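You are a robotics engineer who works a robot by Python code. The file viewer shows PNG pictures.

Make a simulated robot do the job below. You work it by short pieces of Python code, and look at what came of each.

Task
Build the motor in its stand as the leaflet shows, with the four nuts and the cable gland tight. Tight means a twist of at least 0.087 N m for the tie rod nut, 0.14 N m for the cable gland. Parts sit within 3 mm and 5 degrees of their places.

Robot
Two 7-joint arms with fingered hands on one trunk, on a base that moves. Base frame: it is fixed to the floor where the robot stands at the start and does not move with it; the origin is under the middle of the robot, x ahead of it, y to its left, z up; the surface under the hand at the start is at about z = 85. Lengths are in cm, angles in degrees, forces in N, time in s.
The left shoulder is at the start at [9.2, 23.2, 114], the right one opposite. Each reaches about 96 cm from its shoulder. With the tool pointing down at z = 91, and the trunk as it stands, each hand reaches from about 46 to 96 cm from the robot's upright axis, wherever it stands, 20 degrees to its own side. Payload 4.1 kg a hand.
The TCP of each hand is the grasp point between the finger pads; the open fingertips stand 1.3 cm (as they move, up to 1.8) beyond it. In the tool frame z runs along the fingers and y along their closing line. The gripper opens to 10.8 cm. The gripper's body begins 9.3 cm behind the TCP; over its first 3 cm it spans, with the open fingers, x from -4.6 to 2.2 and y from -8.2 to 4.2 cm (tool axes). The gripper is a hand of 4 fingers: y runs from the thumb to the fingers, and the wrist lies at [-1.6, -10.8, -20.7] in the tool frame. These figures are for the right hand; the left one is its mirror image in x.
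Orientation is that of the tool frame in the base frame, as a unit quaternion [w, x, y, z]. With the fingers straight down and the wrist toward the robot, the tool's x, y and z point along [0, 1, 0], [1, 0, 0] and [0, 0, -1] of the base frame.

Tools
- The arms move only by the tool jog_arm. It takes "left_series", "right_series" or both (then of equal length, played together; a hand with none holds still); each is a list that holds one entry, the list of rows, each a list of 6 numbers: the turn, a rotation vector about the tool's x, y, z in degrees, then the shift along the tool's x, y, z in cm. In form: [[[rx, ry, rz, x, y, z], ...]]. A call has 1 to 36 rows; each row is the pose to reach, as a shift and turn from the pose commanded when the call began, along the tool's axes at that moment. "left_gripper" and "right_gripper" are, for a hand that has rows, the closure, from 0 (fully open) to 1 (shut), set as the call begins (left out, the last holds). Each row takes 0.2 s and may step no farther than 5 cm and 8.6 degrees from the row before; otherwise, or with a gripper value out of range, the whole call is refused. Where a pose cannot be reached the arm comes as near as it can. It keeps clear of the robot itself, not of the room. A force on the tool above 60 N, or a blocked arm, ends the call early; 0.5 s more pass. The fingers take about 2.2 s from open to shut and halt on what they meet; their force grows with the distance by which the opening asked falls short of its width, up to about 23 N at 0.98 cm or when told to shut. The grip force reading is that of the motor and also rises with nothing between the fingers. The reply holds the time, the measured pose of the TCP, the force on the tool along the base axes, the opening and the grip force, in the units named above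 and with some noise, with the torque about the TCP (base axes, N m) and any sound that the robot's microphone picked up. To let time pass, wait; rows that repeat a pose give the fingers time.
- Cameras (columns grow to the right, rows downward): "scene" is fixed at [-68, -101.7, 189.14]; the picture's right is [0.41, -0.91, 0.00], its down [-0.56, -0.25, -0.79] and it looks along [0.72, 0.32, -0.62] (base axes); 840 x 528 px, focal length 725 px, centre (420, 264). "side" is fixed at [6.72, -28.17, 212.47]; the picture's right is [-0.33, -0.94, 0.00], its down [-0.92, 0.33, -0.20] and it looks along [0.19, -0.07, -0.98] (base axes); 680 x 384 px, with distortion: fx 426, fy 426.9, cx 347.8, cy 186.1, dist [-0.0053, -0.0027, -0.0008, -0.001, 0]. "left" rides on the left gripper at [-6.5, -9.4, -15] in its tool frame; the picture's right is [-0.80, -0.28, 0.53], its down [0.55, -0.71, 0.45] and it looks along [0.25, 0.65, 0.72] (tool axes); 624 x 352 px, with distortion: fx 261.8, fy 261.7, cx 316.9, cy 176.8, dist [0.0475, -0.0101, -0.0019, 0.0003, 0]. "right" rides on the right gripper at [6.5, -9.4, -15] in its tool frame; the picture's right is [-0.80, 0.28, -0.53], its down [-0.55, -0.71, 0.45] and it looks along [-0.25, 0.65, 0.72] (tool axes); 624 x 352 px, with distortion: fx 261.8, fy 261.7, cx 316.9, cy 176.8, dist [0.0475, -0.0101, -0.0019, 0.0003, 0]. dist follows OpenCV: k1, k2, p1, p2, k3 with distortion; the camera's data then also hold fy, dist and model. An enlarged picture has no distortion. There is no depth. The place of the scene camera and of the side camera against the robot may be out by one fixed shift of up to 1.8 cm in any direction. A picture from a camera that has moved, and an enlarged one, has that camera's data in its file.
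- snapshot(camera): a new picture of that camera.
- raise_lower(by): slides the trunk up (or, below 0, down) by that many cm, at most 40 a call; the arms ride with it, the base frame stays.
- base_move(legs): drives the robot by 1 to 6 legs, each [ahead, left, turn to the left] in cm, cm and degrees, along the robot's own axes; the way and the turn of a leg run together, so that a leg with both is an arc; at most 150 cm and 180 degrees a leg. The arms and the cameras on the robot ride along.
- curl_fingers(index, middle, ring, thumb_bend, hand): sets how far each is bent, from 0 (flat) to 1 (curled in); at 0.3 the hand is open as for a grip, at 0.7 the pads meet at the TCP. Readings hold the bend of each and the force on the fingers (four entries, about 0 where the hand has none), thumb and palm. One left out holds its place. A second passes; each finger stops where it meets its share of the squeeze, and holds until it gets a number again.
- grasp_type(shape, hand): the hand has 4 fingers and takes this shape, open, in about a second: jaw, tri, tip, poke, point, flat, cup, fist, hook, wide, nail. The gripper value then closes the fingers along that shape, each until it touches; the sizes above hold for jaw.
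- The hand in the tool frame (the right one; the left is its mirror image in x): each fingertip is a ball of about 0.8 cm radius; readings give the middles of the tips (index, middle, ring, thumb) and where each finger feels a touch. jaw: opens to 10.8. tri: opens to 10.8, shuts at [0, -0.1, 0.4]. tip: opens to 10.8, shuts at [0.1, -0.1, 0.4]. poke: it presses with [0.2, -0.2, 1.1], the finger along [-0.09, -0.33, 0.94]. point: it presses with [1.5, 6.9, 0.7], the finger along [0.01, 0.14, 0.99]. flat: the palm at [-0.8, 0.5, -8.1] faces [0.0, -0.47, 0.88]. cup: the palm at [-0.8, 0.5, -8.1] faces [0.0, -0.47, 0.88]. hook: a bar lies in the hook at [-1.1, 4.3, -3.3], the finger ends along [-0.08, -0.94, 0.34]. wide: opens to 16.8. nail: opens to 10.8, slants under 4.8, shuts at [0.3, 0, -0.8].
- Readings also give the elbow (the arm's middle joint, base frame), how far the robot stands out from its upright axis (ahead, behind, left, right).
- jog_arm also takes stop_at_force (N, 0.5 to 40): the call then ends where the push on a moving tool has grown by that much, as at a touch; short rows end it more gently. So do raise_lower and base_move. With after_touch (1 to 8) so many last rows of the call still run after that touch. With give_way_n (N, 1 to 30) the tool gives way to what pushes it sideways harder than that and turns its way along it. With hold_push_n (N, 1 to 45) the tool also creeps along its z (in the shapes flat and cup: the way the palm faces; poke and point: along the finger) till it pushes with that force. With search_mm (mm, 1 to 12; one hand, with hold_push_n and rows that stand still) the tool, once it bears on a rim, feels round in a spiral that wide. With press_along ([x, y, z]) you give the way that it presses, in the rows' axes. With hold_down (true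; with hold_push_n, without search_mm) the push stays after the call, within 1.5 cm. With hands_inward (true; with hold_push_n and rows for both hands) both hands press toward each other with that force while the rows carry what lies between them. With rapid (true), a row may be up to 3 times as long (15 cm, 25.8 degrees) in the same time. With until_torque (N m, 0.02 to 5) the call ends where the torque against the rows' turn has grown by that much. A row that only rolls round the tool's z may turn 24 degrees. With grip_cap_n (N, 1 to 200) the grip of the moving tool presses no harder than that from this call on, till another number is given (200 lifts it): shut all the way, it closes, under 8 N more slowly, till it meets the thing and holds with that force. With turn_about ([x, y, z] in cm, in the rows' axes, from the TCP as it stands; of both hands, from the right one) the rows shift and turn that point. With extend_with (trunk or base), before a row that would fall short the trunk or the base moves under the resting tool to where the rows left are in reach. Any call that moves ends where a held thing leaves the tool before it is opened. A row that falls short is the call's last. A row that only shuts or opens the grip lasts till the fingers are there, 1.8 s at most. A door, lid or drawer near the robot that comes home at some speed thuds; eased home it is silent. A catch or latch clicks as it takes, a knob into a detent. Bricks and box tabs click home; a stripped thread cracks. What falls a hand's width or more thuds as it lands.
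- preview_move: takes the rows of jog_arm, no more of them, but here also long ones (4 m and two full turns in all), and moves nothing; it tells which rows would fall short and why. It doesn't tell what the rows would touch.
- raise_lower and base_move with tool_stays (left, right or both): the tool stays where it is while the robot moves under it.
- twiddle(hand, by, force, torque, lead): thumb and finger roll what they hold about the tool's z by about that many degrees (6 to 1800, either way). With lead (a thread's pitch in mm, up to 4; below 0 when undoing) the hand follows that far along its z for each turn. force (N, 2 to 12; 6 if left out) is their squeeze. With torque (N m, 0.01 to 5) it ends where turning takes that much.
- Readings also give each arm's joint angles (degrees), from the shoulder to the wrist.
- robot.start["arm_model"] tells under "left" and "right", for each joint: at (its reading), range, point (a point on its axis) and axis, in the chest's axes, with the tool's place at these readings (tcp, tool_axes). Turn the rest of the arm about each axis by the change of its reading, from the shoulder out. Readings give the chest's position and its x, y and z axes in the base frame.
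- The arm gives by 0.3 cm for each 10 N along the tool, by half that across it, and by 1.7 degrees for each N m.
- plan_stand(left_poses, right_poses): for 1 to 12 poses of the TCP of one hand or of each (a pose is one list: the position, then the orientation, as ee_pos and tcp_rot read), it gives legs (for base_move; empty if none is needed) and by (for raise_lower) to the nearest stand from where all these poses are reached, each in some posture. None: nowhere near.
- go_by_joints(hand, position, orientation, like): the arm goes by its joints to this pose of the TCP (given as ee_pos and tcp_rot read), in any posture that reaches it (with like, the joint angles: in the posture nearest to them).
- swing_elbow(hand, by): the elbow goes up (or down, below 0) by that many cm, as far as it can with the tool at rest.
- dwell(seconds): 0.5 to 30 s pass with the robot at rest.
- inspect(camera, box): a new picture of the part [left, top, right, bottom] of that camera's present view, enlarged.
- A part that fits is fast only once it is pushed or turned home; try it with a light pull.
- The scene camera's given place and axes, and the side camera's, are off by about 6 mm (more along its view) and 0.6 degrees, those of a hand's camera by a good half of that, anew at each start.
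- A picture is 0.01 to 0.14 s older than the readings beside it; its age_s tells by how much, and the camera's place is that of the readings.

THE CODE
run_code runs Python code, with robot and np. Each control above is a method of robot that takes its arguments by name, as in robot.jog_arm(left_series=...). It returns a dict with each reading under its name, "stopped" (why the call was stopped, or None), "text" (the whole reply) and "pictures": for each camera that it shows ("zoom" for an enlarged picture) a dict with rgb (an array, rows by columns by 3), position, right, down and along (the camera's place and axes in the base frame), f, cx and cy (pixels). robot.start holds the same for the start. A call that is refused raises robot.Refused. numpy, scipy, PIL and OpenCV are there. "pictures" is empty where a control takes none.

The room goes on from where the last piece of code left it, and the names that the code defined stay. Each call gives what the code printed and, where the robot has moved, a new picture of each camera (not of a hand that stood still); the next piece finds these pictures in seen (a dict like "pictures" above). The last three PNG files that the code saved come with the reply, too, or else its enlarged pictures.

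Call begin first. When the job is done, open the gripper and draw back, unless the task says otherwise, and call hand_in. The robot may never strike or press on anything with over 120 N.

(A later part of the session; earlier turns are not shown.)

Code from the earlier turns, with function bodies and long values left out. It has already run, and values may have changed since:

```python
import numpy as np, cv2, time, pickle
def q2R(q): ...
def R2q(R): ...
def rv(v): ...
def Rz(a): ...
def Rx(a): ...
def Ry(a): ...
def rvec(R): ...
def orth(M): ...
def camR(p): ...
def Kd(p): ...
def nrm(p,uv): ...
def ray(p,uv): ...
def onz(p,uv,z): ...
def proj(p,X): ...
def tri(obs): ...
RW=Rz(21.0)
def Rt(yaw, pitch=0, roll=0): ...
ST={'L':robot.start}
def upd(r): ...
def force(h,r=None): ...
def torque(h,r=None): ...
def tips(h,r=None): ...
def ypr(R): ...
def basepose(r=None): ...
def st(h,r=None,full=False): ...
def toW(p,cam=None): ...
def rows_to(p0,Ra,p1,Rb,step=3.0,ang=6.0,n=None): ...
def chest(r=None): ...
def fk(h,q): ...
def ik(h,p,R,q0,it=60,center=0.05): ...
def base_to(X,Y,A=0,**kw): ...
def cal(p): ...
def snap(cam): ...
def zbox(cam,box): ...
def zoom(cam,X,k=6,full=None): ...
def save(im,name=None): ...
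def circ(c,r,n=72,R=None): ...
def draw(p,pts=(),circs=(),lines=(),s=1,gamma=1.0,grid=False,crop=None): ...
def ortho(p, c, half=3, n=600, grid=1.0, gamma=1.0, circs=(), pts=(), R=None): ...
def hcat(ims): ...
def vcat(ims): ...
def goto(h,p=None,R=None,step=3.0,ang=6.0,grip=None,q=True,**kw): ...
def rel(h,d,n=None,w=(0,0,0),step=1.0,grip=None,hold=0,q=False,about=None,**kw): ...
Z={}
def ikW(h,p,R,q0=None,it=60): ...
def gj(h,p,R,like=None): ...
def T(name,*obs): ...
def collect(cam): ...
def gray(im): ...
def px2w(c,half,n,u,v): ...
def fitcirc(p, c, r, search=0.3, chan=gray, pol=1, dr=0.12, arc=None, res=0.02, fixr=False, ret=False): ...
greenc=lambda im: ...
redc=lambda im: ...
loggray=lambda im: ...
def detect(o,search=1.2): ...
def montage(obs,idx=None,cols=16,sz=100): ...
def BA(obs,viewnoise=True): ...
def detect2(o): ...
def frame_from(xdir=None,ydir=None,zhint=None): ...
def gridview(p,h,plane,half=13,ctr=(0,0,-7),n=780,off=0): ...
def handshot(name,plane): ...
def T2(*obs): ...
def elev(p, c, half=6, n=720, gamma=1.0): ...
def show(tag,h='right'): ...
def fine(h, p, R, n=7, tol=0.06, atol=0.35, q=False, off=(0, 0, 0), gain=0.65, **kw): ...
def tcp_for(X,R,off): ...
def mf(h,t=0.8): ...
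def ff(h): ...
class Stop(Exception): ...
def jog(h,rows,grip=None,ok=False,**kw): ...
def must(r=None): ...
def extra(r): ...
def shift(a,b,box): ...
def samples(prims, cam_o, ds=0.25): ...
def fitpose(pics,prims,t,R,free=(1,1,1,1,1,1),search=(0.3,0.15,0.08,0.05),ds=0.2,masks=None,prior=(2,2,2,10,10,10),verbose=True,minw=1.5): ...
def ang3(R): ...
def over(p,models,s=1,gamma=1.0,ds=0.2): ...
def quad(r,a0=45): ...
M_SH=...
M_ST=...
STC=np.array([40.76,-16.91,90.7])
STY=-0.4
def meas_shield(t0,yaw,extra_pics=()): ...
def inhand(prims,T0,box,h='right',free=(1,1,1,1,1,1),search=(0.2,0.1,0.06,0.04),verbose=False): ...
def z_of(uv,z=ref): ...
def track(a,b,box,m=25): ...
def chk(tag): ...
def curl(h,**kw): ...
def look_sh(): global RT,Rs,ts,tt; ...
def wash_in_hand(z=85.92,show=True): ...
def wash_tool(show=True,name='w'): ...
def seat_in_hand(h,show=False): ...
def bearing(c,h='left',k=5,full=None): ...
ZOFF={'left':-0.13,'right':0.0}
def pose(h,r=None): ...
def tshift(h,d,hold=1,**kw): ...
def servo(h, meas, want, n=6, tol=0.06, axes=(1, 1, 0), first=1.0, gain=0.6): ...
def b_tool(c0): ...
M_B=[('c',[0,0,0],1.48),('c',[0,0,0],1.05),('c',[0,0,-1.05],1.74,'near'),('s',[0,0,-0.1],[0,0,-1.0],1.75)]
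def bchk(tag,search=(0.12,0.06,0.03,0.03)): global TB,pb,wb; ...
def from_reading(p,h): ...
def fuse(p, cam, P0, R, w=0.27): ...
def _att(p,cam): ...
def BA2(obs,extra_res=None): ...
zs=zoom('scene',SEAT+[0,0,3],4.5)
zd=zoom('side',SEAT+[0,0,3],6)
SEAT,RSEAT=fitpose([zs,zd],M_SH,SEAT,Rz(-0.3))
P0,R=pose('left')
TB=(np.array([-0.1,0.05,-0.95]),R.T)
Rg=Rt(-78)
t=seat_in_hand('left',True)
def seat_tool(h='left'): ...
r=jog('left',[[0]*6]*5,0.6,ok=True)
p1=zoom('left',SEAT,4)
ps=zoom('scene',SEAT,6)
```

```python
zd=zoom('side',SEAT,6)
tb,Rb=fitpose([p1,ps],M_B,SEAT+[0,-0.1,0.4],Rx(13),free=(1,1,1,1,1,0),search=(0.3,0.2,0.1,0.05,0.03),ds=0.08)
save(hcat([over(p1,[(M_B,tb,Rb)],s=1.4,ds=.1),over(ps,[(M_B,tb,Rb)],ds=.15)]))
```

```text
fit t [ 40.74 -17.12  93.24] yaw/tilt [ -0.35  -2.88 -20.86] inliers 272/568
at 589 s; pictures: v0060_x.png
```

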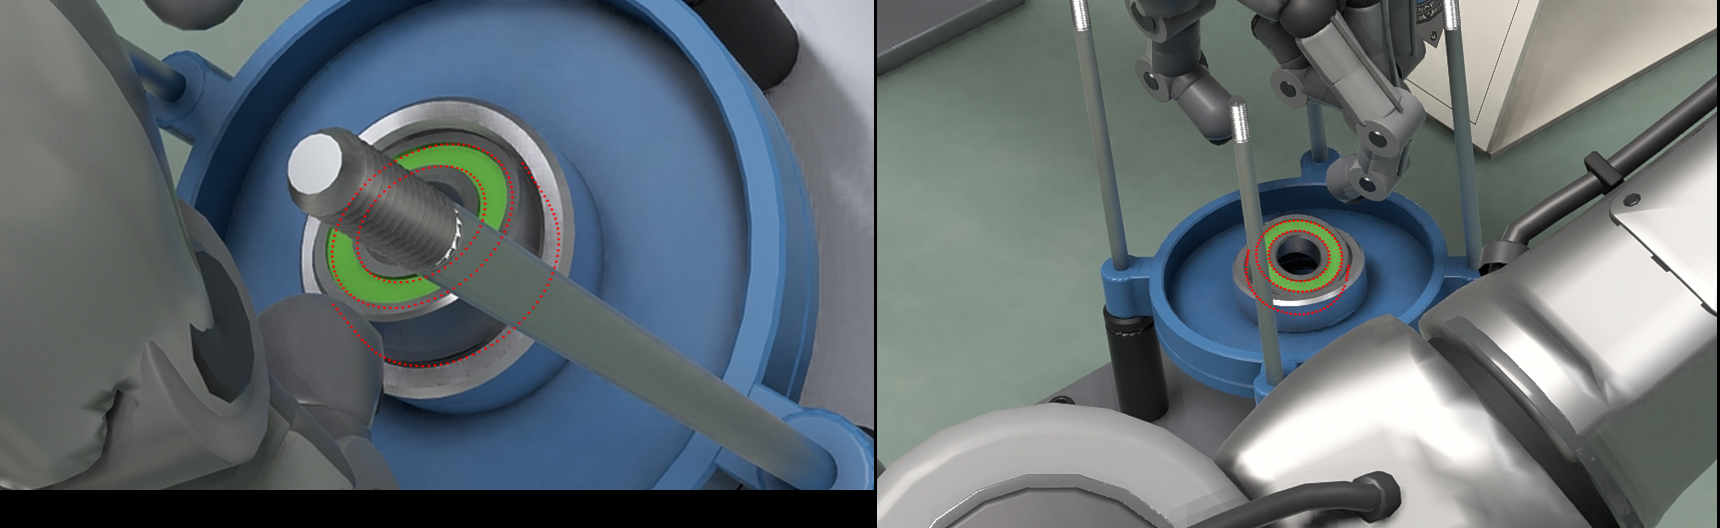

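```python
r=jog('left',[[0]*6]*3,0.88); ff('left')
fine('left',[SEAT[0],SEAT[1],94.4],Rg,off=[0,-0.05,0],tol=0.12)
for i in range(3):
    r=jog('left',[[0]*6]*8,hold_push_n=3); st('left'); print(extra(r))
p1=zoom('left',SEAT,4); ps=zoom('scene',SEAT,6)
save(hcat([draw(p1,s=1.4,gamma=.8),draw(ps)]))
```

```text
tips [[-0.28, 1.4, -0.69], [0.95, -0.52, -5.08], [2.73, -0.85, -5.96], [-0.11, -1.48, -0.91]] ff [0.0, 0.0, 0.0, 0.1, 0.0, 0.1] w 1.26 g 0.0
fine 7 err [-0.07 -0.01 -0.04] L p [ 40.73 -16.97  94.36] ypr [-77.6  -0.2  -0.4] F [-0.7 -0.1  0.4] T [-0.04 -0.    0.03] w 1.26 g 0.1 stop: None
L p [ 40.73 -16.99  93.5 ] ypr [-77.6  -0.2  -0.4] F [-0.  -0.4  2.4] T [0. 0. 0.] w 1.3 g 0.0 stop: None
left_touch: [-, -, -, [0.52, -1.36, -0.16]]
L p [ 40.75 -16.98  93.51] ypr [-77.6  -0.2  -0.2] F [-0.4 -1.1  3.1] T [0.02 0.01 0.01] w 1.25 g 0.0 stop: None
left_touch: [-, -, -, [0.49, -1.38, -0.1]]
L p [ 40.74 -16.99  93.52] ypr [-77.6  -0.2  -0.2] F [-0.6 -0.9  3.2] T [ 0.02 -0.    0.08] w 1.25 g 0.0 stop: None
left_touch: [-, -, -, [0.5, -1.35, -0.1]]
at 600 s; pictures: scene, left, side, v0061_x.png
```

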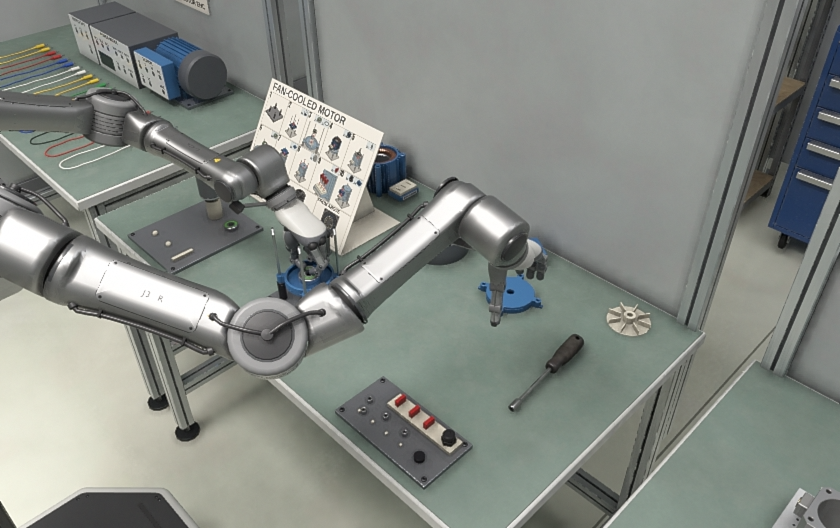

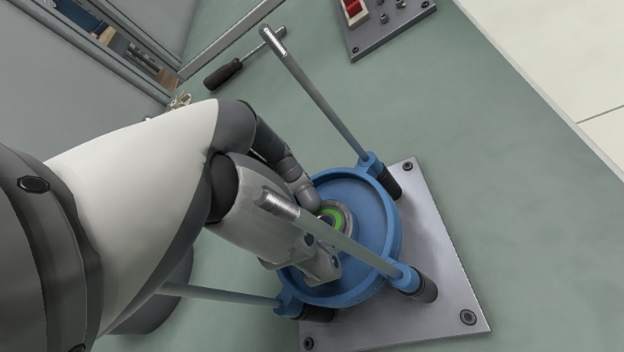

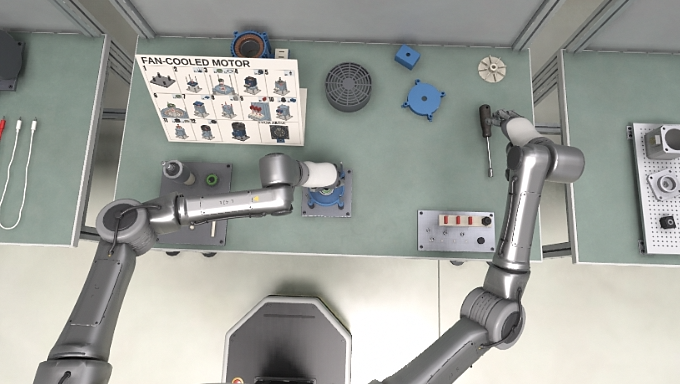

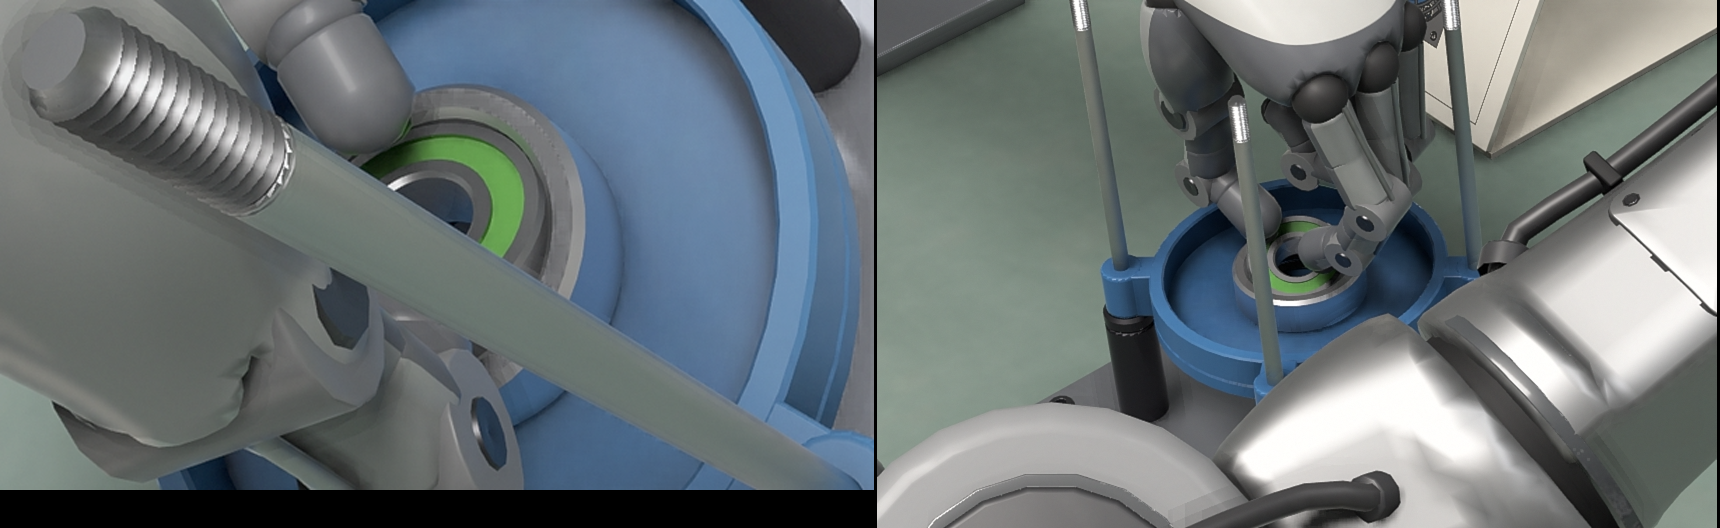

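```python
tb,Rb=fitpose([p1,ps],M_B,tb+[0,0,-0.1],Rb,free=(1,1,1,1,1,0),search=(0.15,0.1,0.05,0.03),ds=0.08)
for f_ in (5,7,10):
    r=jog('left',[[0]*6]*8,hold_push_n=f_); st('left'); print(extra(r))
    if pose('left')[0][2]<93.0: break
p1=zoom('left',SEAT,4); ps=zoom('scene',SEAT,6)
save(hcat([draw(p1,s=1.4,gamma=.8),draw(ps)]))
```

```text
fit t [ 40.75 -17.04  93.17] yaw/tilt [  0.44 -11.68 -15.9 ] inliers 237/567
L p [ 40.73 -16.98  93.48] ypr [-77.6  -0.2  -0.2] F [ 0.2 -0.7  6.1] T [ 0.08 -0.02  0.06] w 1.32 g 0.1 stop: None
left_touch: [-, -, -, [0.47, -1.37, -0.25]]
L p [ 40.73 -17.    93.5 ] ypr [-77.6  -0.2  -0.2] F [-0.6 -1.7  7.1] T [0.12 0.01 0.01] w 1.26 g 0.1 stop: None
left_touch: [-, -, -, [0.45, -1.57, -0.09]]
L p [ 40.72 -16.98  93.5 ] ypr [-77.7  -0.2  -0.1] F [-0.7 -0.3  8.9] T [ 0.09 -0.05 -0.01] w 1.22 g 0.1 stop: None
left_touch: [-, -, -, [0.52, -1.39, -0.11]]
at 606 s; pictures: scene, side, v0062_x.png
```

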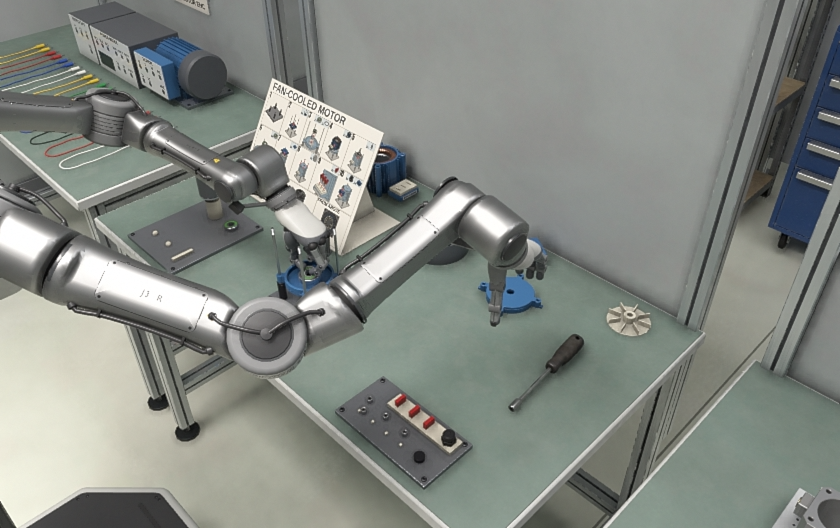

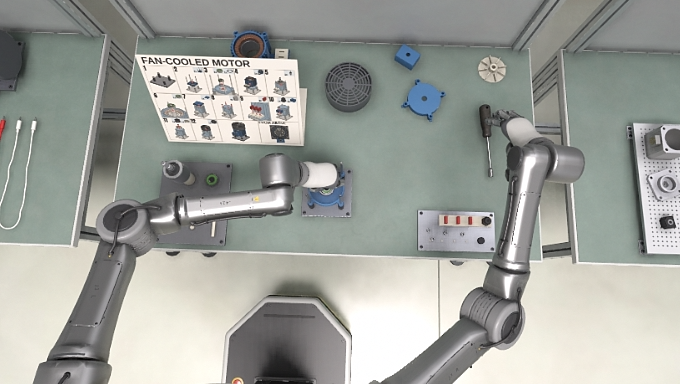

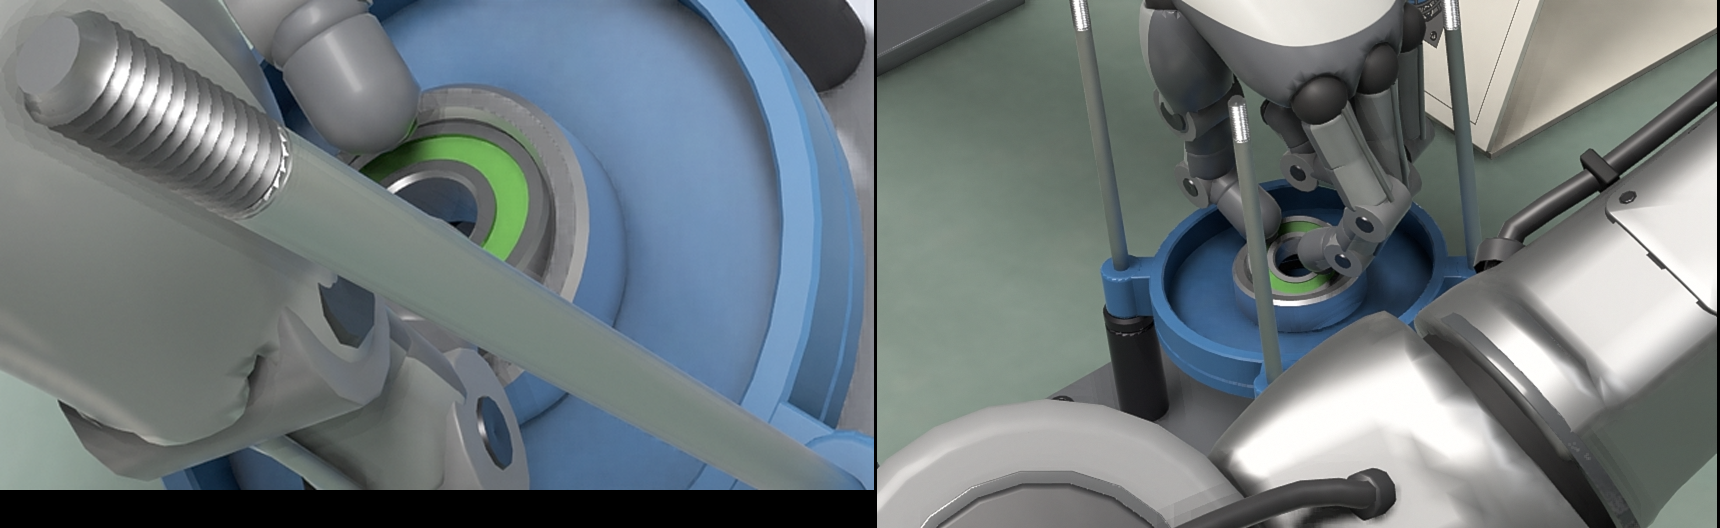

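```python
rel('left',[0,0,1.5],n=3,q=True); rel('left',[0,0,13],step=1.2,stop_at_force=3,q=True); must()
goto('left',[42,-8,108],Rt(-95)); goto('left',[41,-2,99],Rt(-100))
pa=zoom('left',SEAT+[0,0,.4],6); ps=zoom('scene',SEAT,6); pd=zoom('side',SEAT,6)
tb,Rb=fitpose([pa,ps,pd],M_B,tb,Rb,free=(1,1,1,1,1,0),search=(0.15,0.1,0.05,0.03),ds=0.08)
tq,Rq=fitpose([pa,ps,pd],M_SH[:3],SEAT,np.eye(3),free=(1,1,1,0,0,0),search=(0.1,0.05,0.03),ds=0.1)
save(hcat([draw(pa,s=1.6,gamma=.8),over(pa,[(M_B,tb,Rb),(M_SH[:1],tq,Rq)],s=1.2,ds=.1)]))
save(hcat([ortho(pd,SEAT,2.6,520,grid=.5),elev(ps,SEAT,2.6,600)]))
```

```text
fit t [ 40.69 -17.02  93.16] yaw/tilt [  0.36 -14.41 -16.22] inliers 322/850
fit t [ 40.78 -16.91  92.61] yaw/tilt [0. 0. 0.] inliers 738/2072
at 615 s; pictures: scene, left, side, v0063_x.png, v0064_x.png
```

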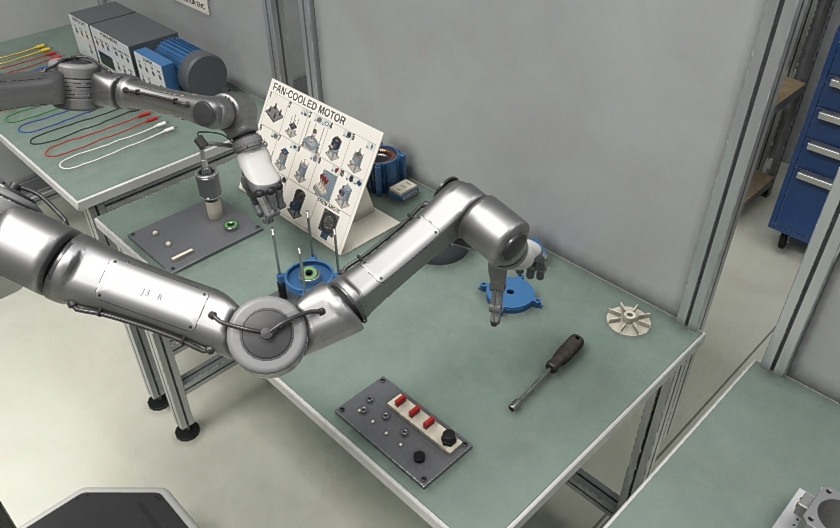

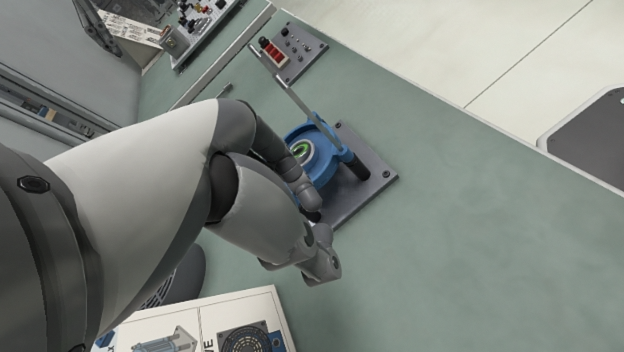

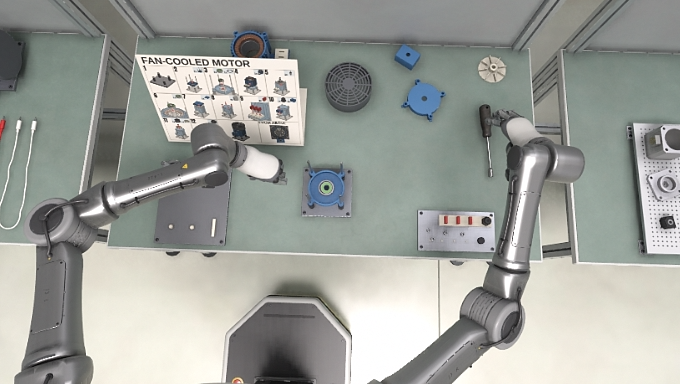

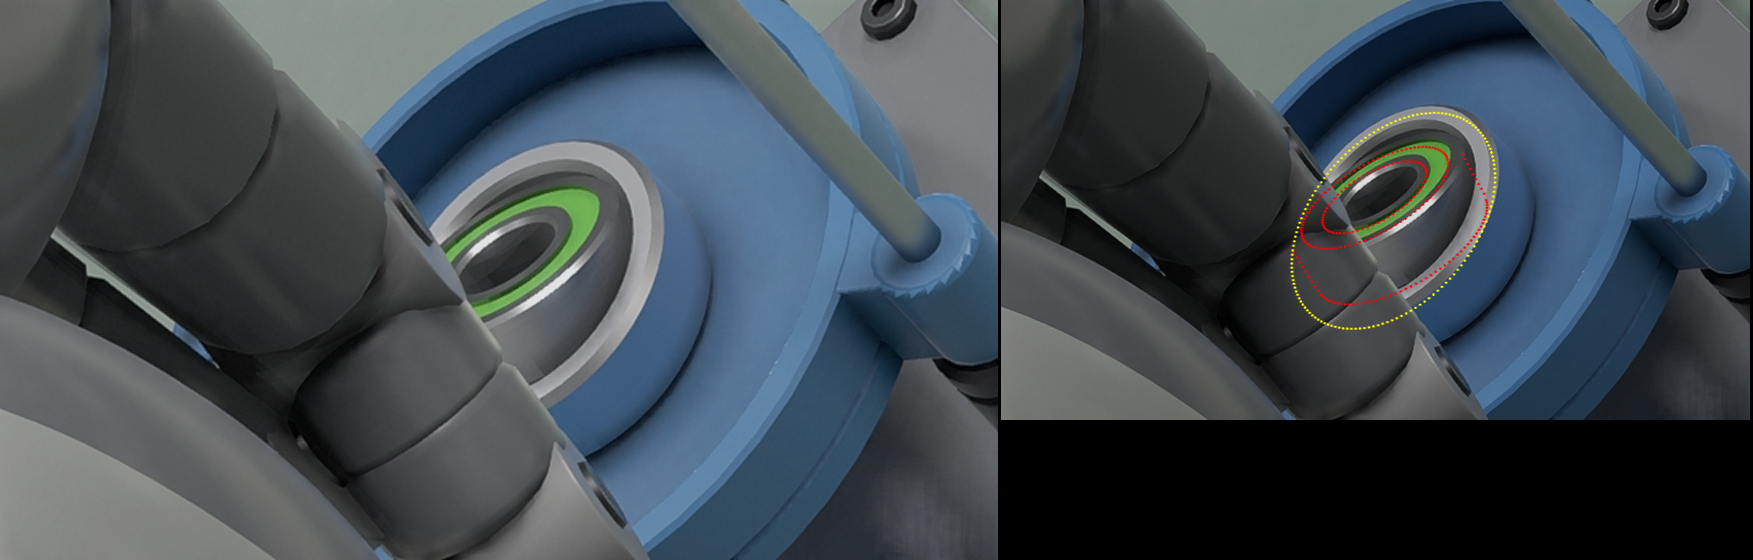

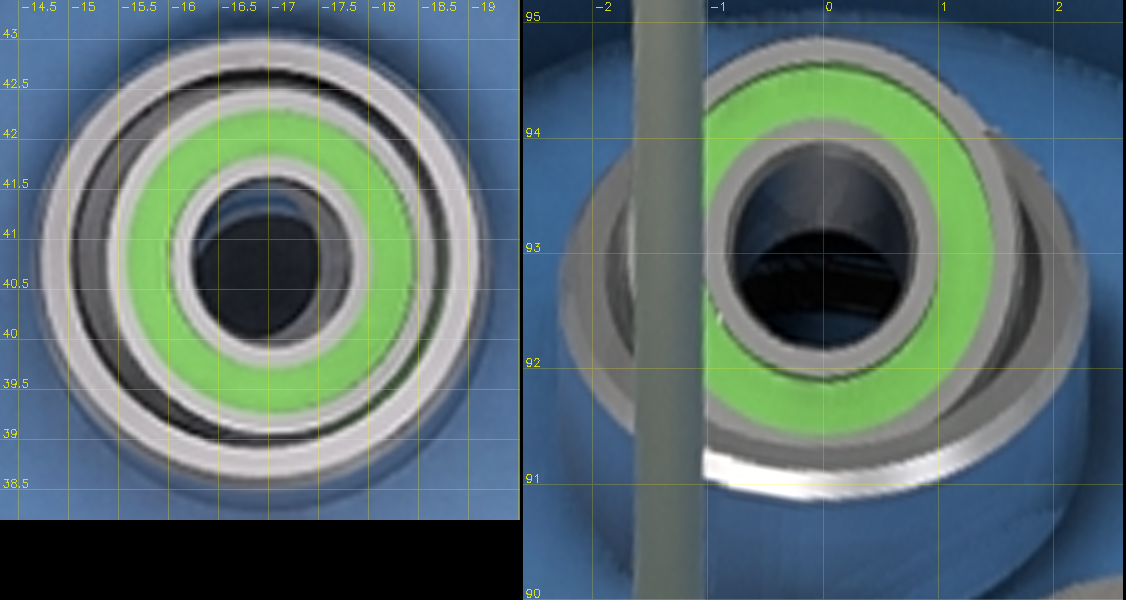

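```python
goto('left',[38,2,110],Rt(-80)); goto('left',[36,14,112],Rt(-60))
r=upd(robot.grasp_type(shape='tip',hand='right'))
Rg=Rt(-3); tipI=np.array([0.05,1.8,0.4])
u=np.array([np.cos(np.radians(42)),np.sin(np.radians(42)),0])
ball=np.array([SEAT[0],SEAT[1],0])+u*2.1
goto('right',[42,-35,111],Rt(5),grip=0.8); goto('right',tcp_for([ball[0],ball[1],108],Rg,tipI),Rg); ff('right')
fine('right',[ball[0],ball[1],107],Rg,off=tipI,tol=0.12)
must(rel('right',[0,0,-8],step=0.8,stop_at_force=2.5))
must(rel('right',[0,0,-4.2],step=0.5,stop_at_force=2.5))
so=seat_tool('right'); print(so, tips('right')[0]-SEAT)
p1=zoom('right',SEAT,4); ps=zoom('scene',SEAT,6)
save(hcat([draw(p1,s=1.4,gamma=.8),draw(ps)]))
```

```text
L p [ 35.85  13.59 111.81] ypr [-60.4  -0.2   0. ] F [-0.3  0.2 -0.4] T [-0.02  0.    0.01] w 1.34 g 0.1 stop: None
    
  tips [[0.01, 1.82, 0.46], [-1.0, -0.41, -4.99], [-2.74, -0.78, -6.03], [-0.12, -2.05, 0.28]] ff [0.0, 0.1, 0.0, 0.0, 0.1, 0.0] w 2.07 g 0.0
fine 4 err [-0.05 -0.   -0.07] R p [ 40.5  -15.47 107.33] ypr [-3.1 -0.1  0.2] F [-0.5 -0.2  0.2] T [-0.01 -0.01 -0.02] w 2.07 g 0.1 stop: None
R p [ 40.39 -15.57  99.28] ypr [-3.1 -0.   0.2] F [0.7 0.1 0.2] T [-0.    0.01  0.  ] w 2.07 g 0.0 stop: None
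R p [ 40.54 -15.48  95.02] ypr [-3.1 -0.1  0.2] F [0.1 0.  0.4] T [-0.02 -0.04  0.03] w 2.07 g 0.1 stop: None
[-1.3    0.289  2.43 ] [1.566 1.352 1.959]
at 633 s; pictures: scene, right, left, side, v0065_x.png
```

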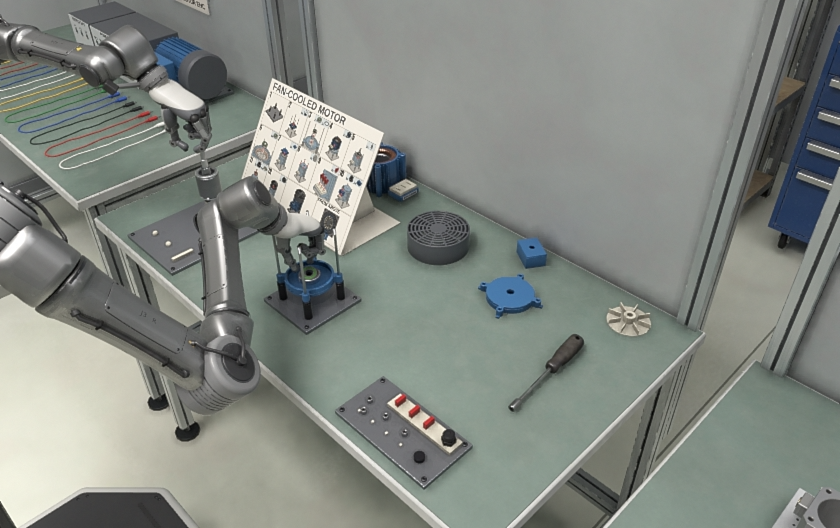

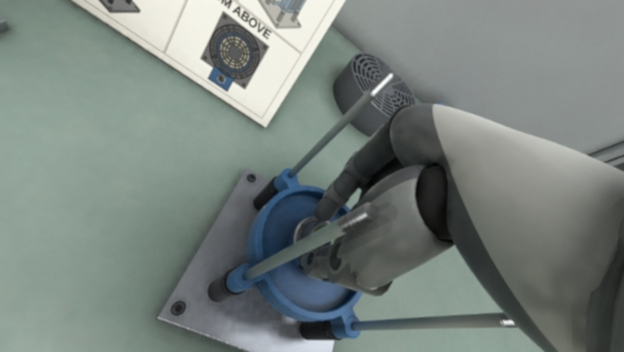

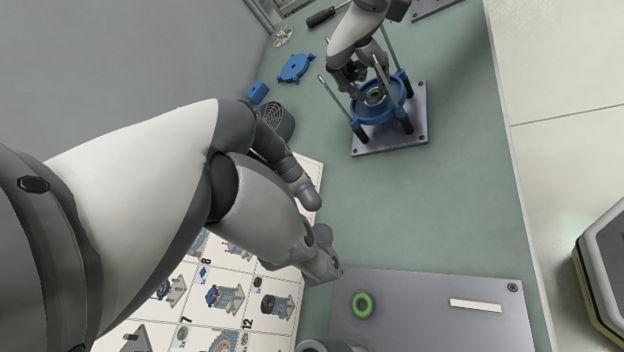

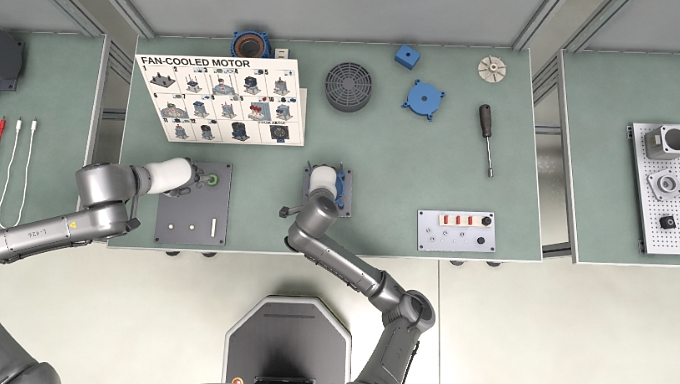

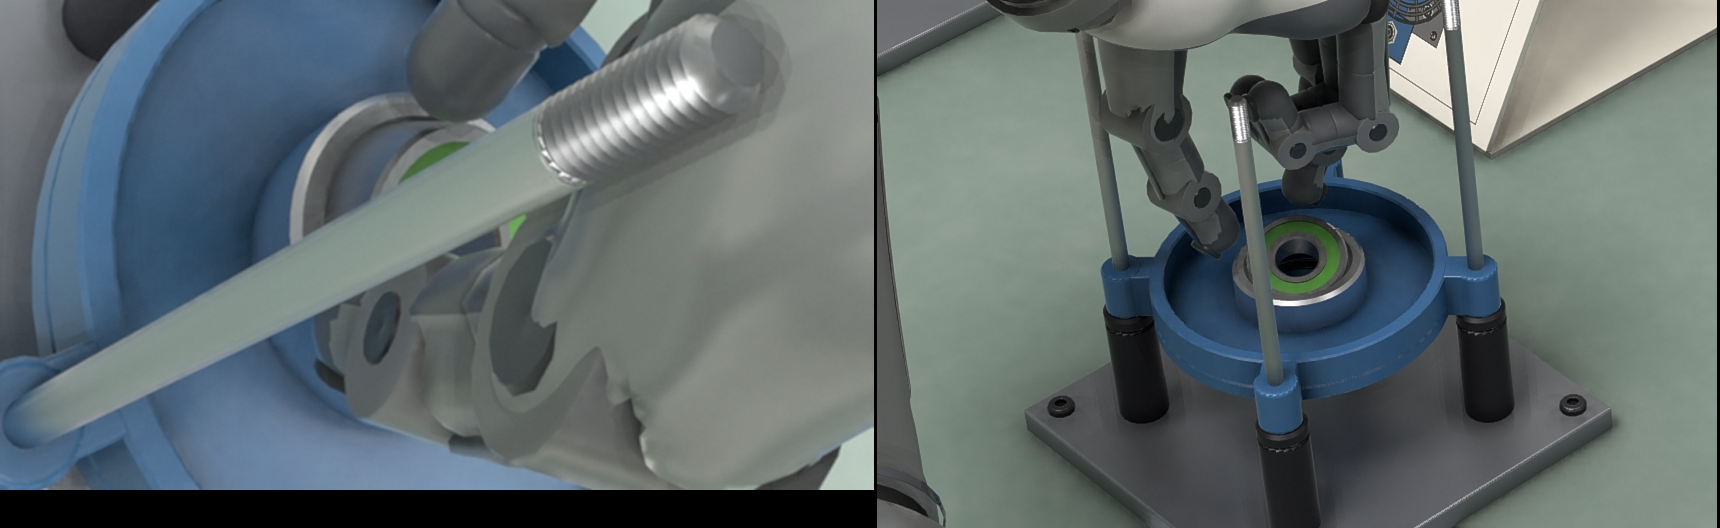

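```python
def btilt():
    global tb,Rb,ps
    ps=zoom('scene',SEAT,6); pl=zoom('left',SEAT,6)
    tb,Rb=fitpose([ps,pl],M_B,tb,Rb,free=(1,1,1,1,1,0),search=(0.2,0.1,0.05,0.03),ds=0.08); return ps,pl
rel('right',[0,0,-0.2],n=1,hold=1,q=True)
for i in range(6):
    r=rel('right',list(-u*0.13+[0,0,-0.11]),n=1,hold=2,q=True); Fm=RW@np.array(r['right_mean force']); print(np.round(tips('right')[0]-SEAT,2),Fm,extra(r))
    ps,pl=btilt()
    if np.linalg.norm(Fm)>5 or np.hypot(*ang3(Rb)[1:])<6: break
save(hcat([over(ps,[(M_B,tb,Rb)]),draw(pl,s=1.4)]))
```

```text
[1.53 1.16 1.78] [-0.263  0.017 -0.06 ] 
fit t [ 40.69 -17.03  93.17] yaw/tilt [  0.19 -13.95 -16.79] inliers 254/567
[1.41 1.16 1.67] [-0.136  0.269 -0.14 ] 
fit t [ 40.68 -17.04  93.17] yaw/tilt [  0.22 -13.85 -16.69] inliers 257/566
[1.26 1.03 1.71] [1.043 0.882 0.87 ] right_touch: [[-0.42, 2.0, 1.04], -, -, -]
fit t [ 40.67 -17.06  93.18] yaw/tilt [  0.11 -11.38 -17.19] inliers 266/567
[1.41 1.04 1.37] [2.404 2.026 2.93 ] right_touch: [[-0.43, 1.87, 1.1], -, -, -]
fit t [ 40.66 -17.07  93.18] yaw/tilt [  0.16 -11.04 -16.95] inliers 257/568
[1.38 1.06 1.39] [4.542 1.979 3.66 ] right_touch: [[-0.39, 1.87, 1.07], -, -, -]
fit t [ 40.65 -17.06  93.18] yaw/tilt [  0.15 -11.11 -17.  ] inliers 257/568
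at 639 s; pictures: scene, right, side, v0066_x.png
```

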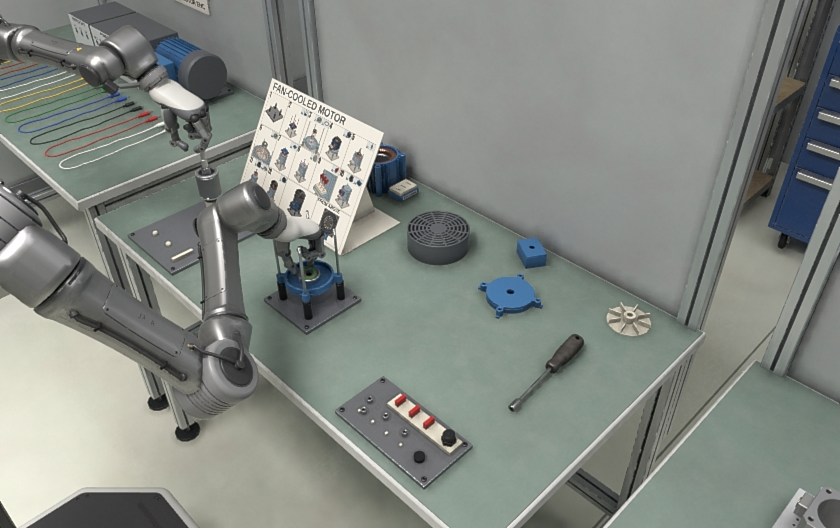

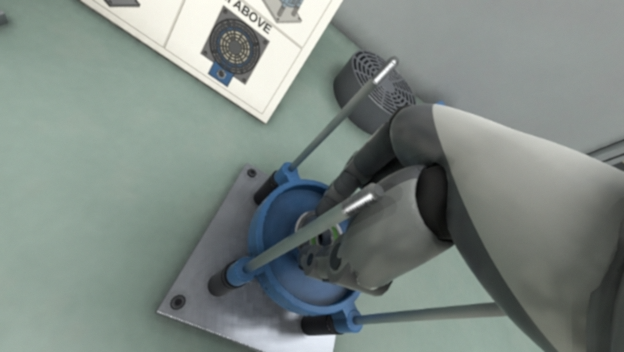

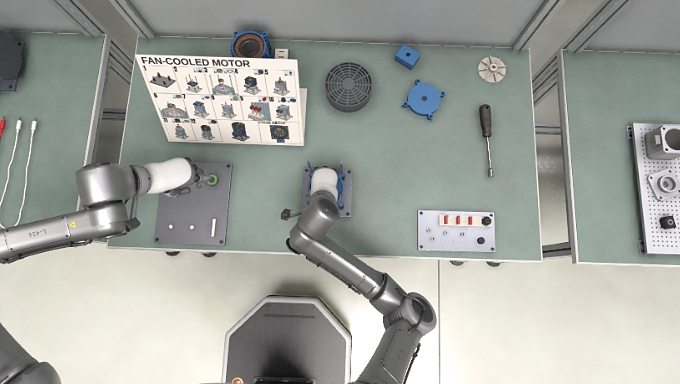

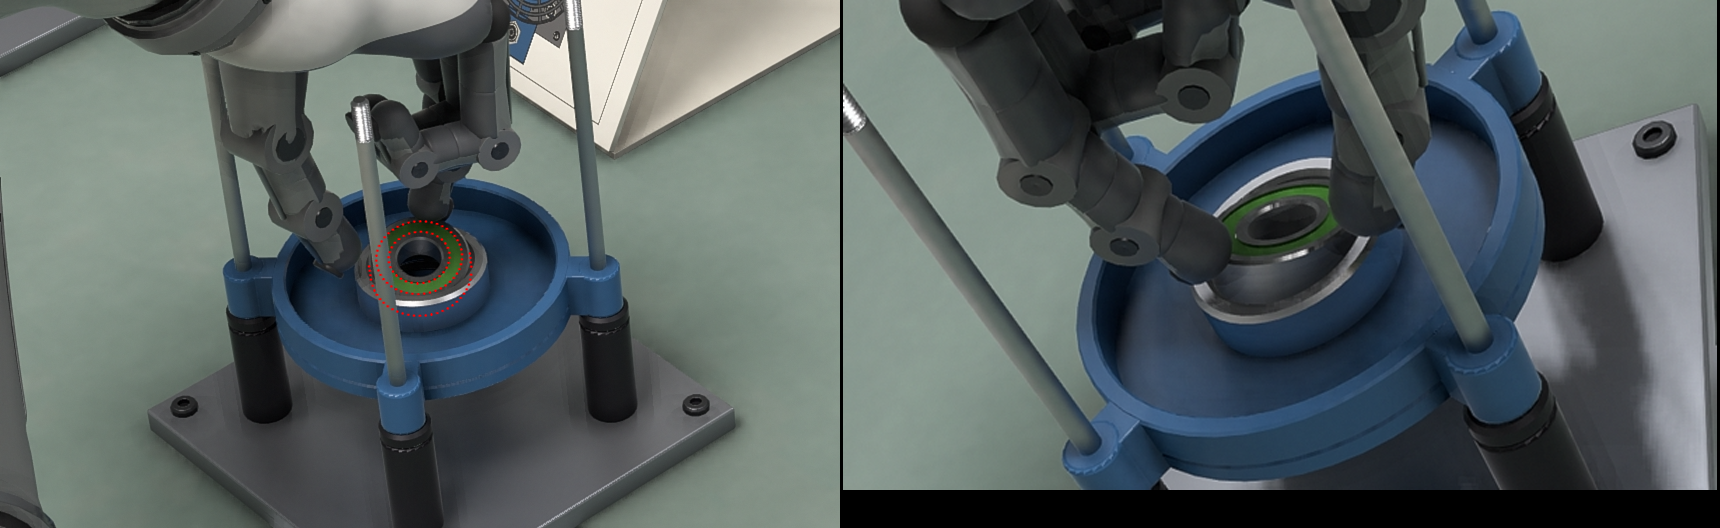

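```python
rel('right',[0.25,0.15,1.0],n=3,hold=1,q=True); ps,pl=btilt()
a_=ang3(Rb)[1:]; az=np.degrees(np.arctan2(-a_[1],-a_[0])); print('az',az)
u=np.array([np.cos(np.radians(az-3)),np.sin(np.radians(az-3)),0]); ball=np.array([SEAT[0],SEAT[1],0])+u*1.0
Rg=Rt(-6); fine('right',[ball[0],ball[1],94.85],Rg,off=tipI,tol=0.08)
r=jog('right',[[0]*6]*8,hold_push_n=3); st('right'); print(extra(r),np.round(tips('right')[0]-SEAT,2)); ps,pl=btilt()
for i in range(4):
    r=rel('right',list(u*0.1),n=1,hold=4,q=True,hold_push_n=3); Fm=RW@np.array(r['right_mean force']) if 'right_mean force' in r else force('right'); print(np.round(tips('right')[0]-SEAT,2),Fm,extra(r))
    ps,pl=btilt()
    if np.hypot(*ang3(Rb)[1:])<6: break
save(hcat([over(ps,[(M_B,tb,Rb)]),draw(pl,s=1.4)]))
```

```text
fit t [ 40.6  -17.08  93.19] yaw/tilt [ -0.03 -15.26 -17.52] inliers 241/568
az 48.935641949575576
fine 4 err [-0.05  0.   -0.05] R p [ 39.64 -16.06  95.2 ] ypr [-6.  -0.2 -0. ] F [-0.1  0.2  0.7] T [ 0.    0.02 -0.01] w 2.06 g 0.1 stop: None
R p [ 39.54 -16.05  95.14] ypr [-5.9  0.2  0.1] F [-1.   0.8  4. ] T [-0.01 -0.07  0.01] w 1.91 g 0.1 stop: None
right_touch: [[0.21, 1.99, 1.46], -, -, -] [0.53 0.67 2.05]
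fit t [ 40.62 -17.06  93.13] yaw/tilt [ -0.09 -17.25 -17.67] inliers 258/568
[0.7  0.77 2.03] [-0.591  0.534  2.17 ] right_touch: [[0.14, 2.01, 1.28], -, -, -]
fit t [ 40.62 -17.05  93.15] yaw/tilt [ -0.11 -16.71 -17.73] inliers 268/566
[1.02 0.76 1.82] [0.926 0.238 2.25 ] right_touch: [[-0.2, 2.22, 1.25], -, -, -]
fit t [ 40.61 -17.05  93.15] yaw/tilt [ -0.27 -16.7  -18.21] inliers 261/566
[1.02 0.99 1.96] [ 2.648 -0.397  2.89 ] right_touch: [[-0.09, 1.95, 1.3], -, -, -]
fit t [ 40.61 -17.05  93.14] yaw/tilt [ -0.21 -17.62 -18.07] inliers 252/568
[1.04 1.   1.93] [ 1.618 -0.782  2.98 ] right_touch: [[-0.09, 1.91, 1.23], -, -, -]
fit t [ 40.61 -17.03  93.13] yaw/tilt [ -0.02 -18.36 -17.57] inliers 243/567
at 650 s; pictures: scene, right, side, v0067_x.png
```

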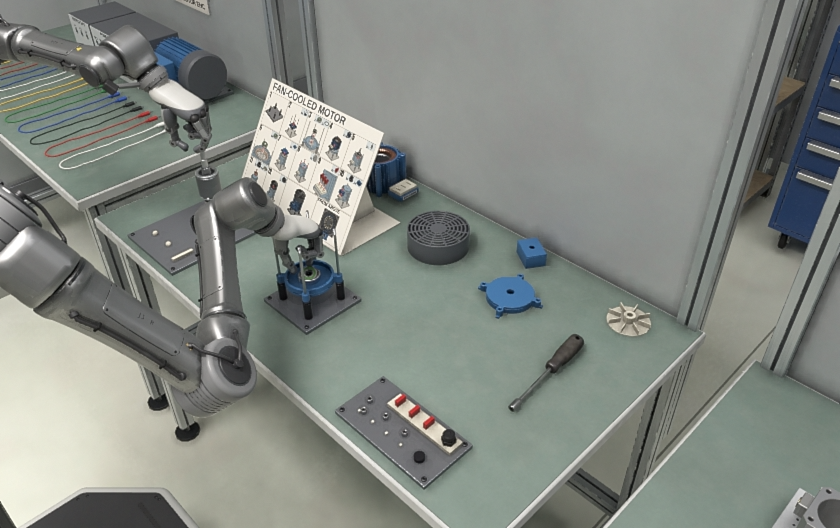

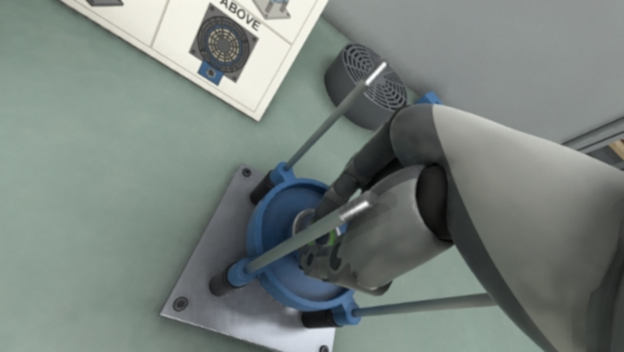

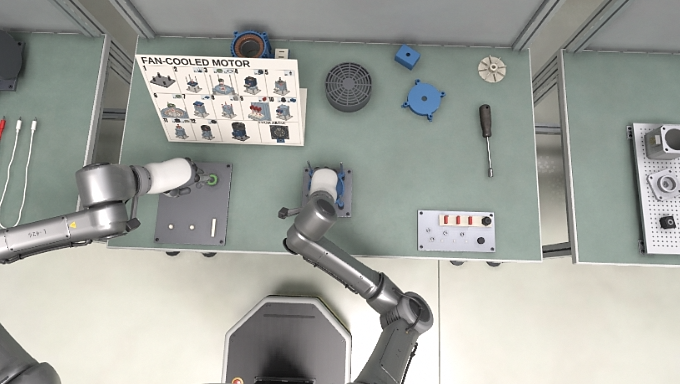

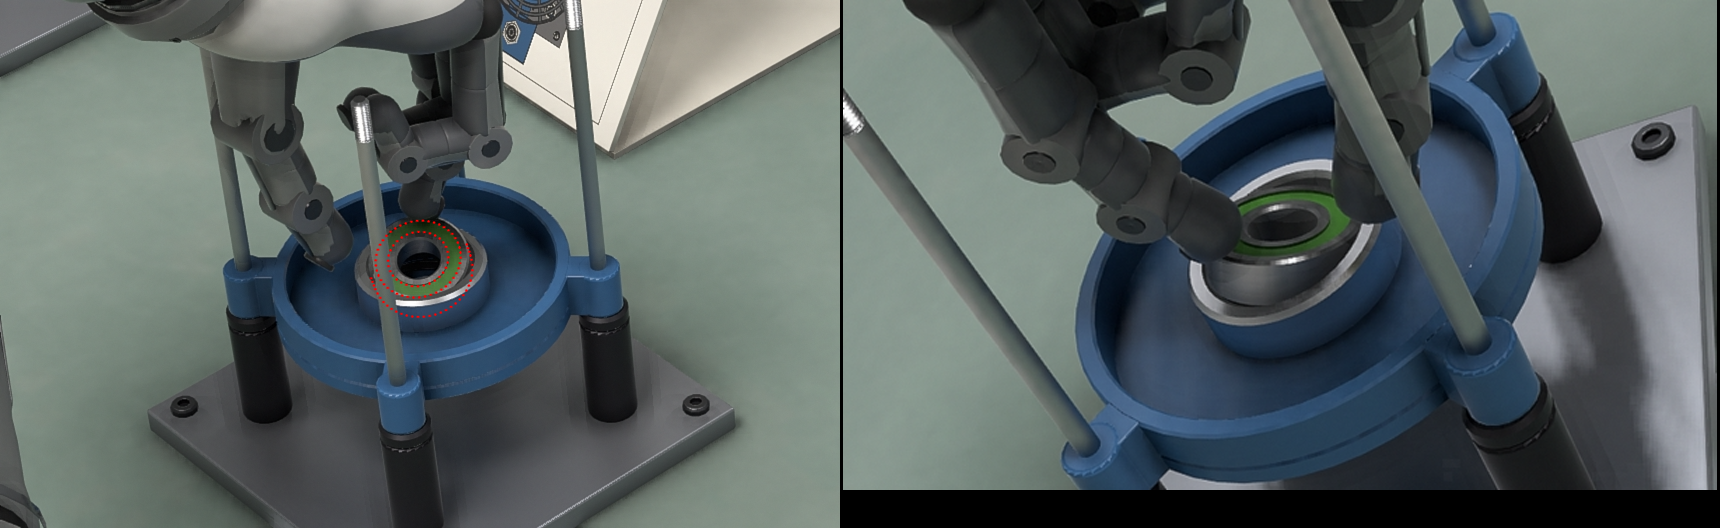

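```python
rel('right',[0,0,1.5],n=3,hold=1,q=True); ps,pl=btilt()
lib12=r'''
def hand_caps(h,tp=None):
    # capsules (a,b,r) in the tool frame from the fingertip readings
    tp=np.array(tp if tp is not None else ST['L'][h+'_fingertips'],float).copy(); sg=1 if h=='right' else -1; tp[:,0]*=sg
    C=[((-3.2,3.0,-9.2),(-3.3,-5.0,-12.5),1.55),((0.9,3.0,-9.2),(0.2,-5.2,-12.8),1.45),((-1.1,3.0,-9.3),(-1.5,-5.2,-12.8),1.55),
       ((-1.55,-6.3,-14.6),(-1.6,-10.8,-20.7),3.1),((-1.6,-10.8,-20.7),(-1.6,-10.8,-20.8),5.0),((2,-8.5,-15),(6.5,-9.6,-15.4),1.5)]
    for i,k in enumerate(((1.35,3.4,-9),(-0.95,3.4,-9),(-3.2,3.3,-9))):
        k=np.array(k); t=tp[i]
        if t[2]<-3.5: pip=np.array([k[0],3.1,-3.7-0.3*(i==2)]); dip=np.array([t[0],0.3,-3.7-0.5*(i==2)])
        else:
            y=t[1]; ex=(0,1.5,1.5)[i]; pip=np.array([(k[0]+t[0])/2,max(4.0,3.2+0.35*y)+ex+(1.2 if t[2]<-0.5 and y<4 and i==0 else 0),-4.3]); dip=np.array([t[0],y+max(-0.3,1.9-0.35*y)+0.6*ex*(y>4)+(0.6 if t[2]<-0.5 and y<4 else 0),min(-1.4,t[2]-1.2)])
        C+=[(k,pip,0.98),(pip,dip,0.9),(dip,t,0.8)]
    t=tp[3]; y=-t[1]; nl=t[2]<-0.5 and y<4; mcp=np.array([0.3,-max(4.3,2.6+0.38*y),-5.8]); ip=np.array([t[0],-(y+max(-0.35,2.0-0.38*y)+(1.0 if nl else 0)),-2.1])
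    C+=[((1.0,-2.9,-10.3),mcp,1.4),(mcp,ip,1.0),(ip,t,0.8)]
    return [(np.array(a,float)*[sg,1,1],np.array(b,float)*[sg,1,1],r) for a,b,r in C]
def hand_pts(h,P,R,tp=None):
    X=[];Rr=[]
    for a,b,r in hand_caps(h,tp):
        n=max(2,int(np.linalg.norm(b-a)/0.4)); X.append(np.linspace(a,b,n)); Rr.append(np.full(n,r))
    return P+np.vstack(X)@R.T,np.concatenate(Rr)
def clear_cyl(X,r,c,rad,z0,z1):
    dr=np.hypot(X[:,0]-c[0],X[:,1]-c[1])-rad; dz=np.maximum(X[:,2]-z1,z0-X[:,2])
    return (np.where((dr>0)&(dz>0),np.hypot(dr,dz),np.maximum(dr,dz))-r).min()
def rod_clear(h,P,R,tp=None):
    X,r=hand_pts(h,P,R,tp); return np.array([clear_cyl(X,r,SEAT+Rz(-0.4)@q,0.3,92,104.7) for q in quad(6.2)])
'''
open('lib12.py','w').write(lib12); exec(lib12)
print(rod_clear('right',*pose('right')))
tp=np.array(ST['L']['right_fingertips']); tp[0]=[0.05,1.7,0.4]; tp[3]=[-0.1,-1.75,0.3]
axis=Rb[:,2]; G=tb+axis*0.35; print(G,axis)
for yaw in (-10,0,10,20,30):
    print(yaw,[ (roll,pitch,round(rod_clear('right',tcp_for(G,Rt(yaw,pitch,roll),tp[3]),Rt(yaw,pitch,roll),tp).min(),2)) for roll in (0,-4,-8,-12,-16) for pitch in (0,8)])
```

```text
fit t [ 40.6  -17.06  93.13] yaw/tilt [ -0.23 -17.26 -18.15] inliers 264/568
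[1.601 0.596 2.16  1.416]
[ 40.493 -17.172  93.442] [-0.297 -0.312  0.903]
-10 [(0, 0, np.float64(-1.27)), (0, 8, np.float64(-0.17)), (-4, 0, np.float64(-0.83)), (-4, 8, np.float64(-0.05)), (-8, 0, np.float64(-0.34)), (-8, 8, np.float64(0.13)), (-12, 0, np.float64(-0.04)), (-12, 8, np.float64(-0.51)), (-16, 0, np.float64(0.0)), (-16, 8, np.float64(-1.0))]
0 [(0, 0, np.float64(-0.79)), (0, 8, np.float64(-0.61)), (-4, 0, np.float64(-0.12)), (-4, 8, np.float64(0.17)), (-8, 0, np.float64(0.42)), (-8, 8, np.float64(0.48)), (-12, 0, np.float64(-0.1)), (-12, 8, np.float64(0.01)), (-16, 0, np.float64(-0.72)), (-16, 8, np.float64(-0.85))]
10 [(0, 0, np.float64(-0.05)), (0, 8, np.float64(-0.74)), (-4, 0, np.float64(0.37)), (-4, 8, np.float64(-0.27)), (-8, 0, np.float64(-0.25)), (-8, 8, np.float64(0.44)), (-12, 0, np.float64(-0.81)), (-12, 8, np.float64(0.19)), (-16, 0, np.float64(-1.06)), (-16, 8, np.float64(-0.27))]
20 [(0, 0, np.float64(0.25)), (0, 8, np.float64(-0.46)), (-4, 0, np.float64(-0.22)), (-4, 8, np.float64(-0.44)), (-8, 0, np.float64(-0.51)), (-8, 8, np.float64(-0.06)), (-12, 0, np.float64(-0.7)), (-12, 8, np.float64(0.04)), (-16, 0, np.float64(-0.83)), (-16, 8, np.float64(-0.16))]
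30 [(0, 0, np.float64(-0.25)), (0, 8, np.float64(-0.32)), (-4, 0, np.float64(-0.47)), (-4, 8, np.float64(-0.2)), (-8, 0, np.float64(-0.61)), (-8, 8, np.float64(-0.24)), (-12, 0, np.float64(-0.64)), (-12, 8, np.float64(0.02)), (-16, 0, np.float64(-0.53)), (-16, 8, np.float64(0.06))]
at 650 s; pictures: scene, right, side, 1082_zoom.png, 1084_zoom.png
```

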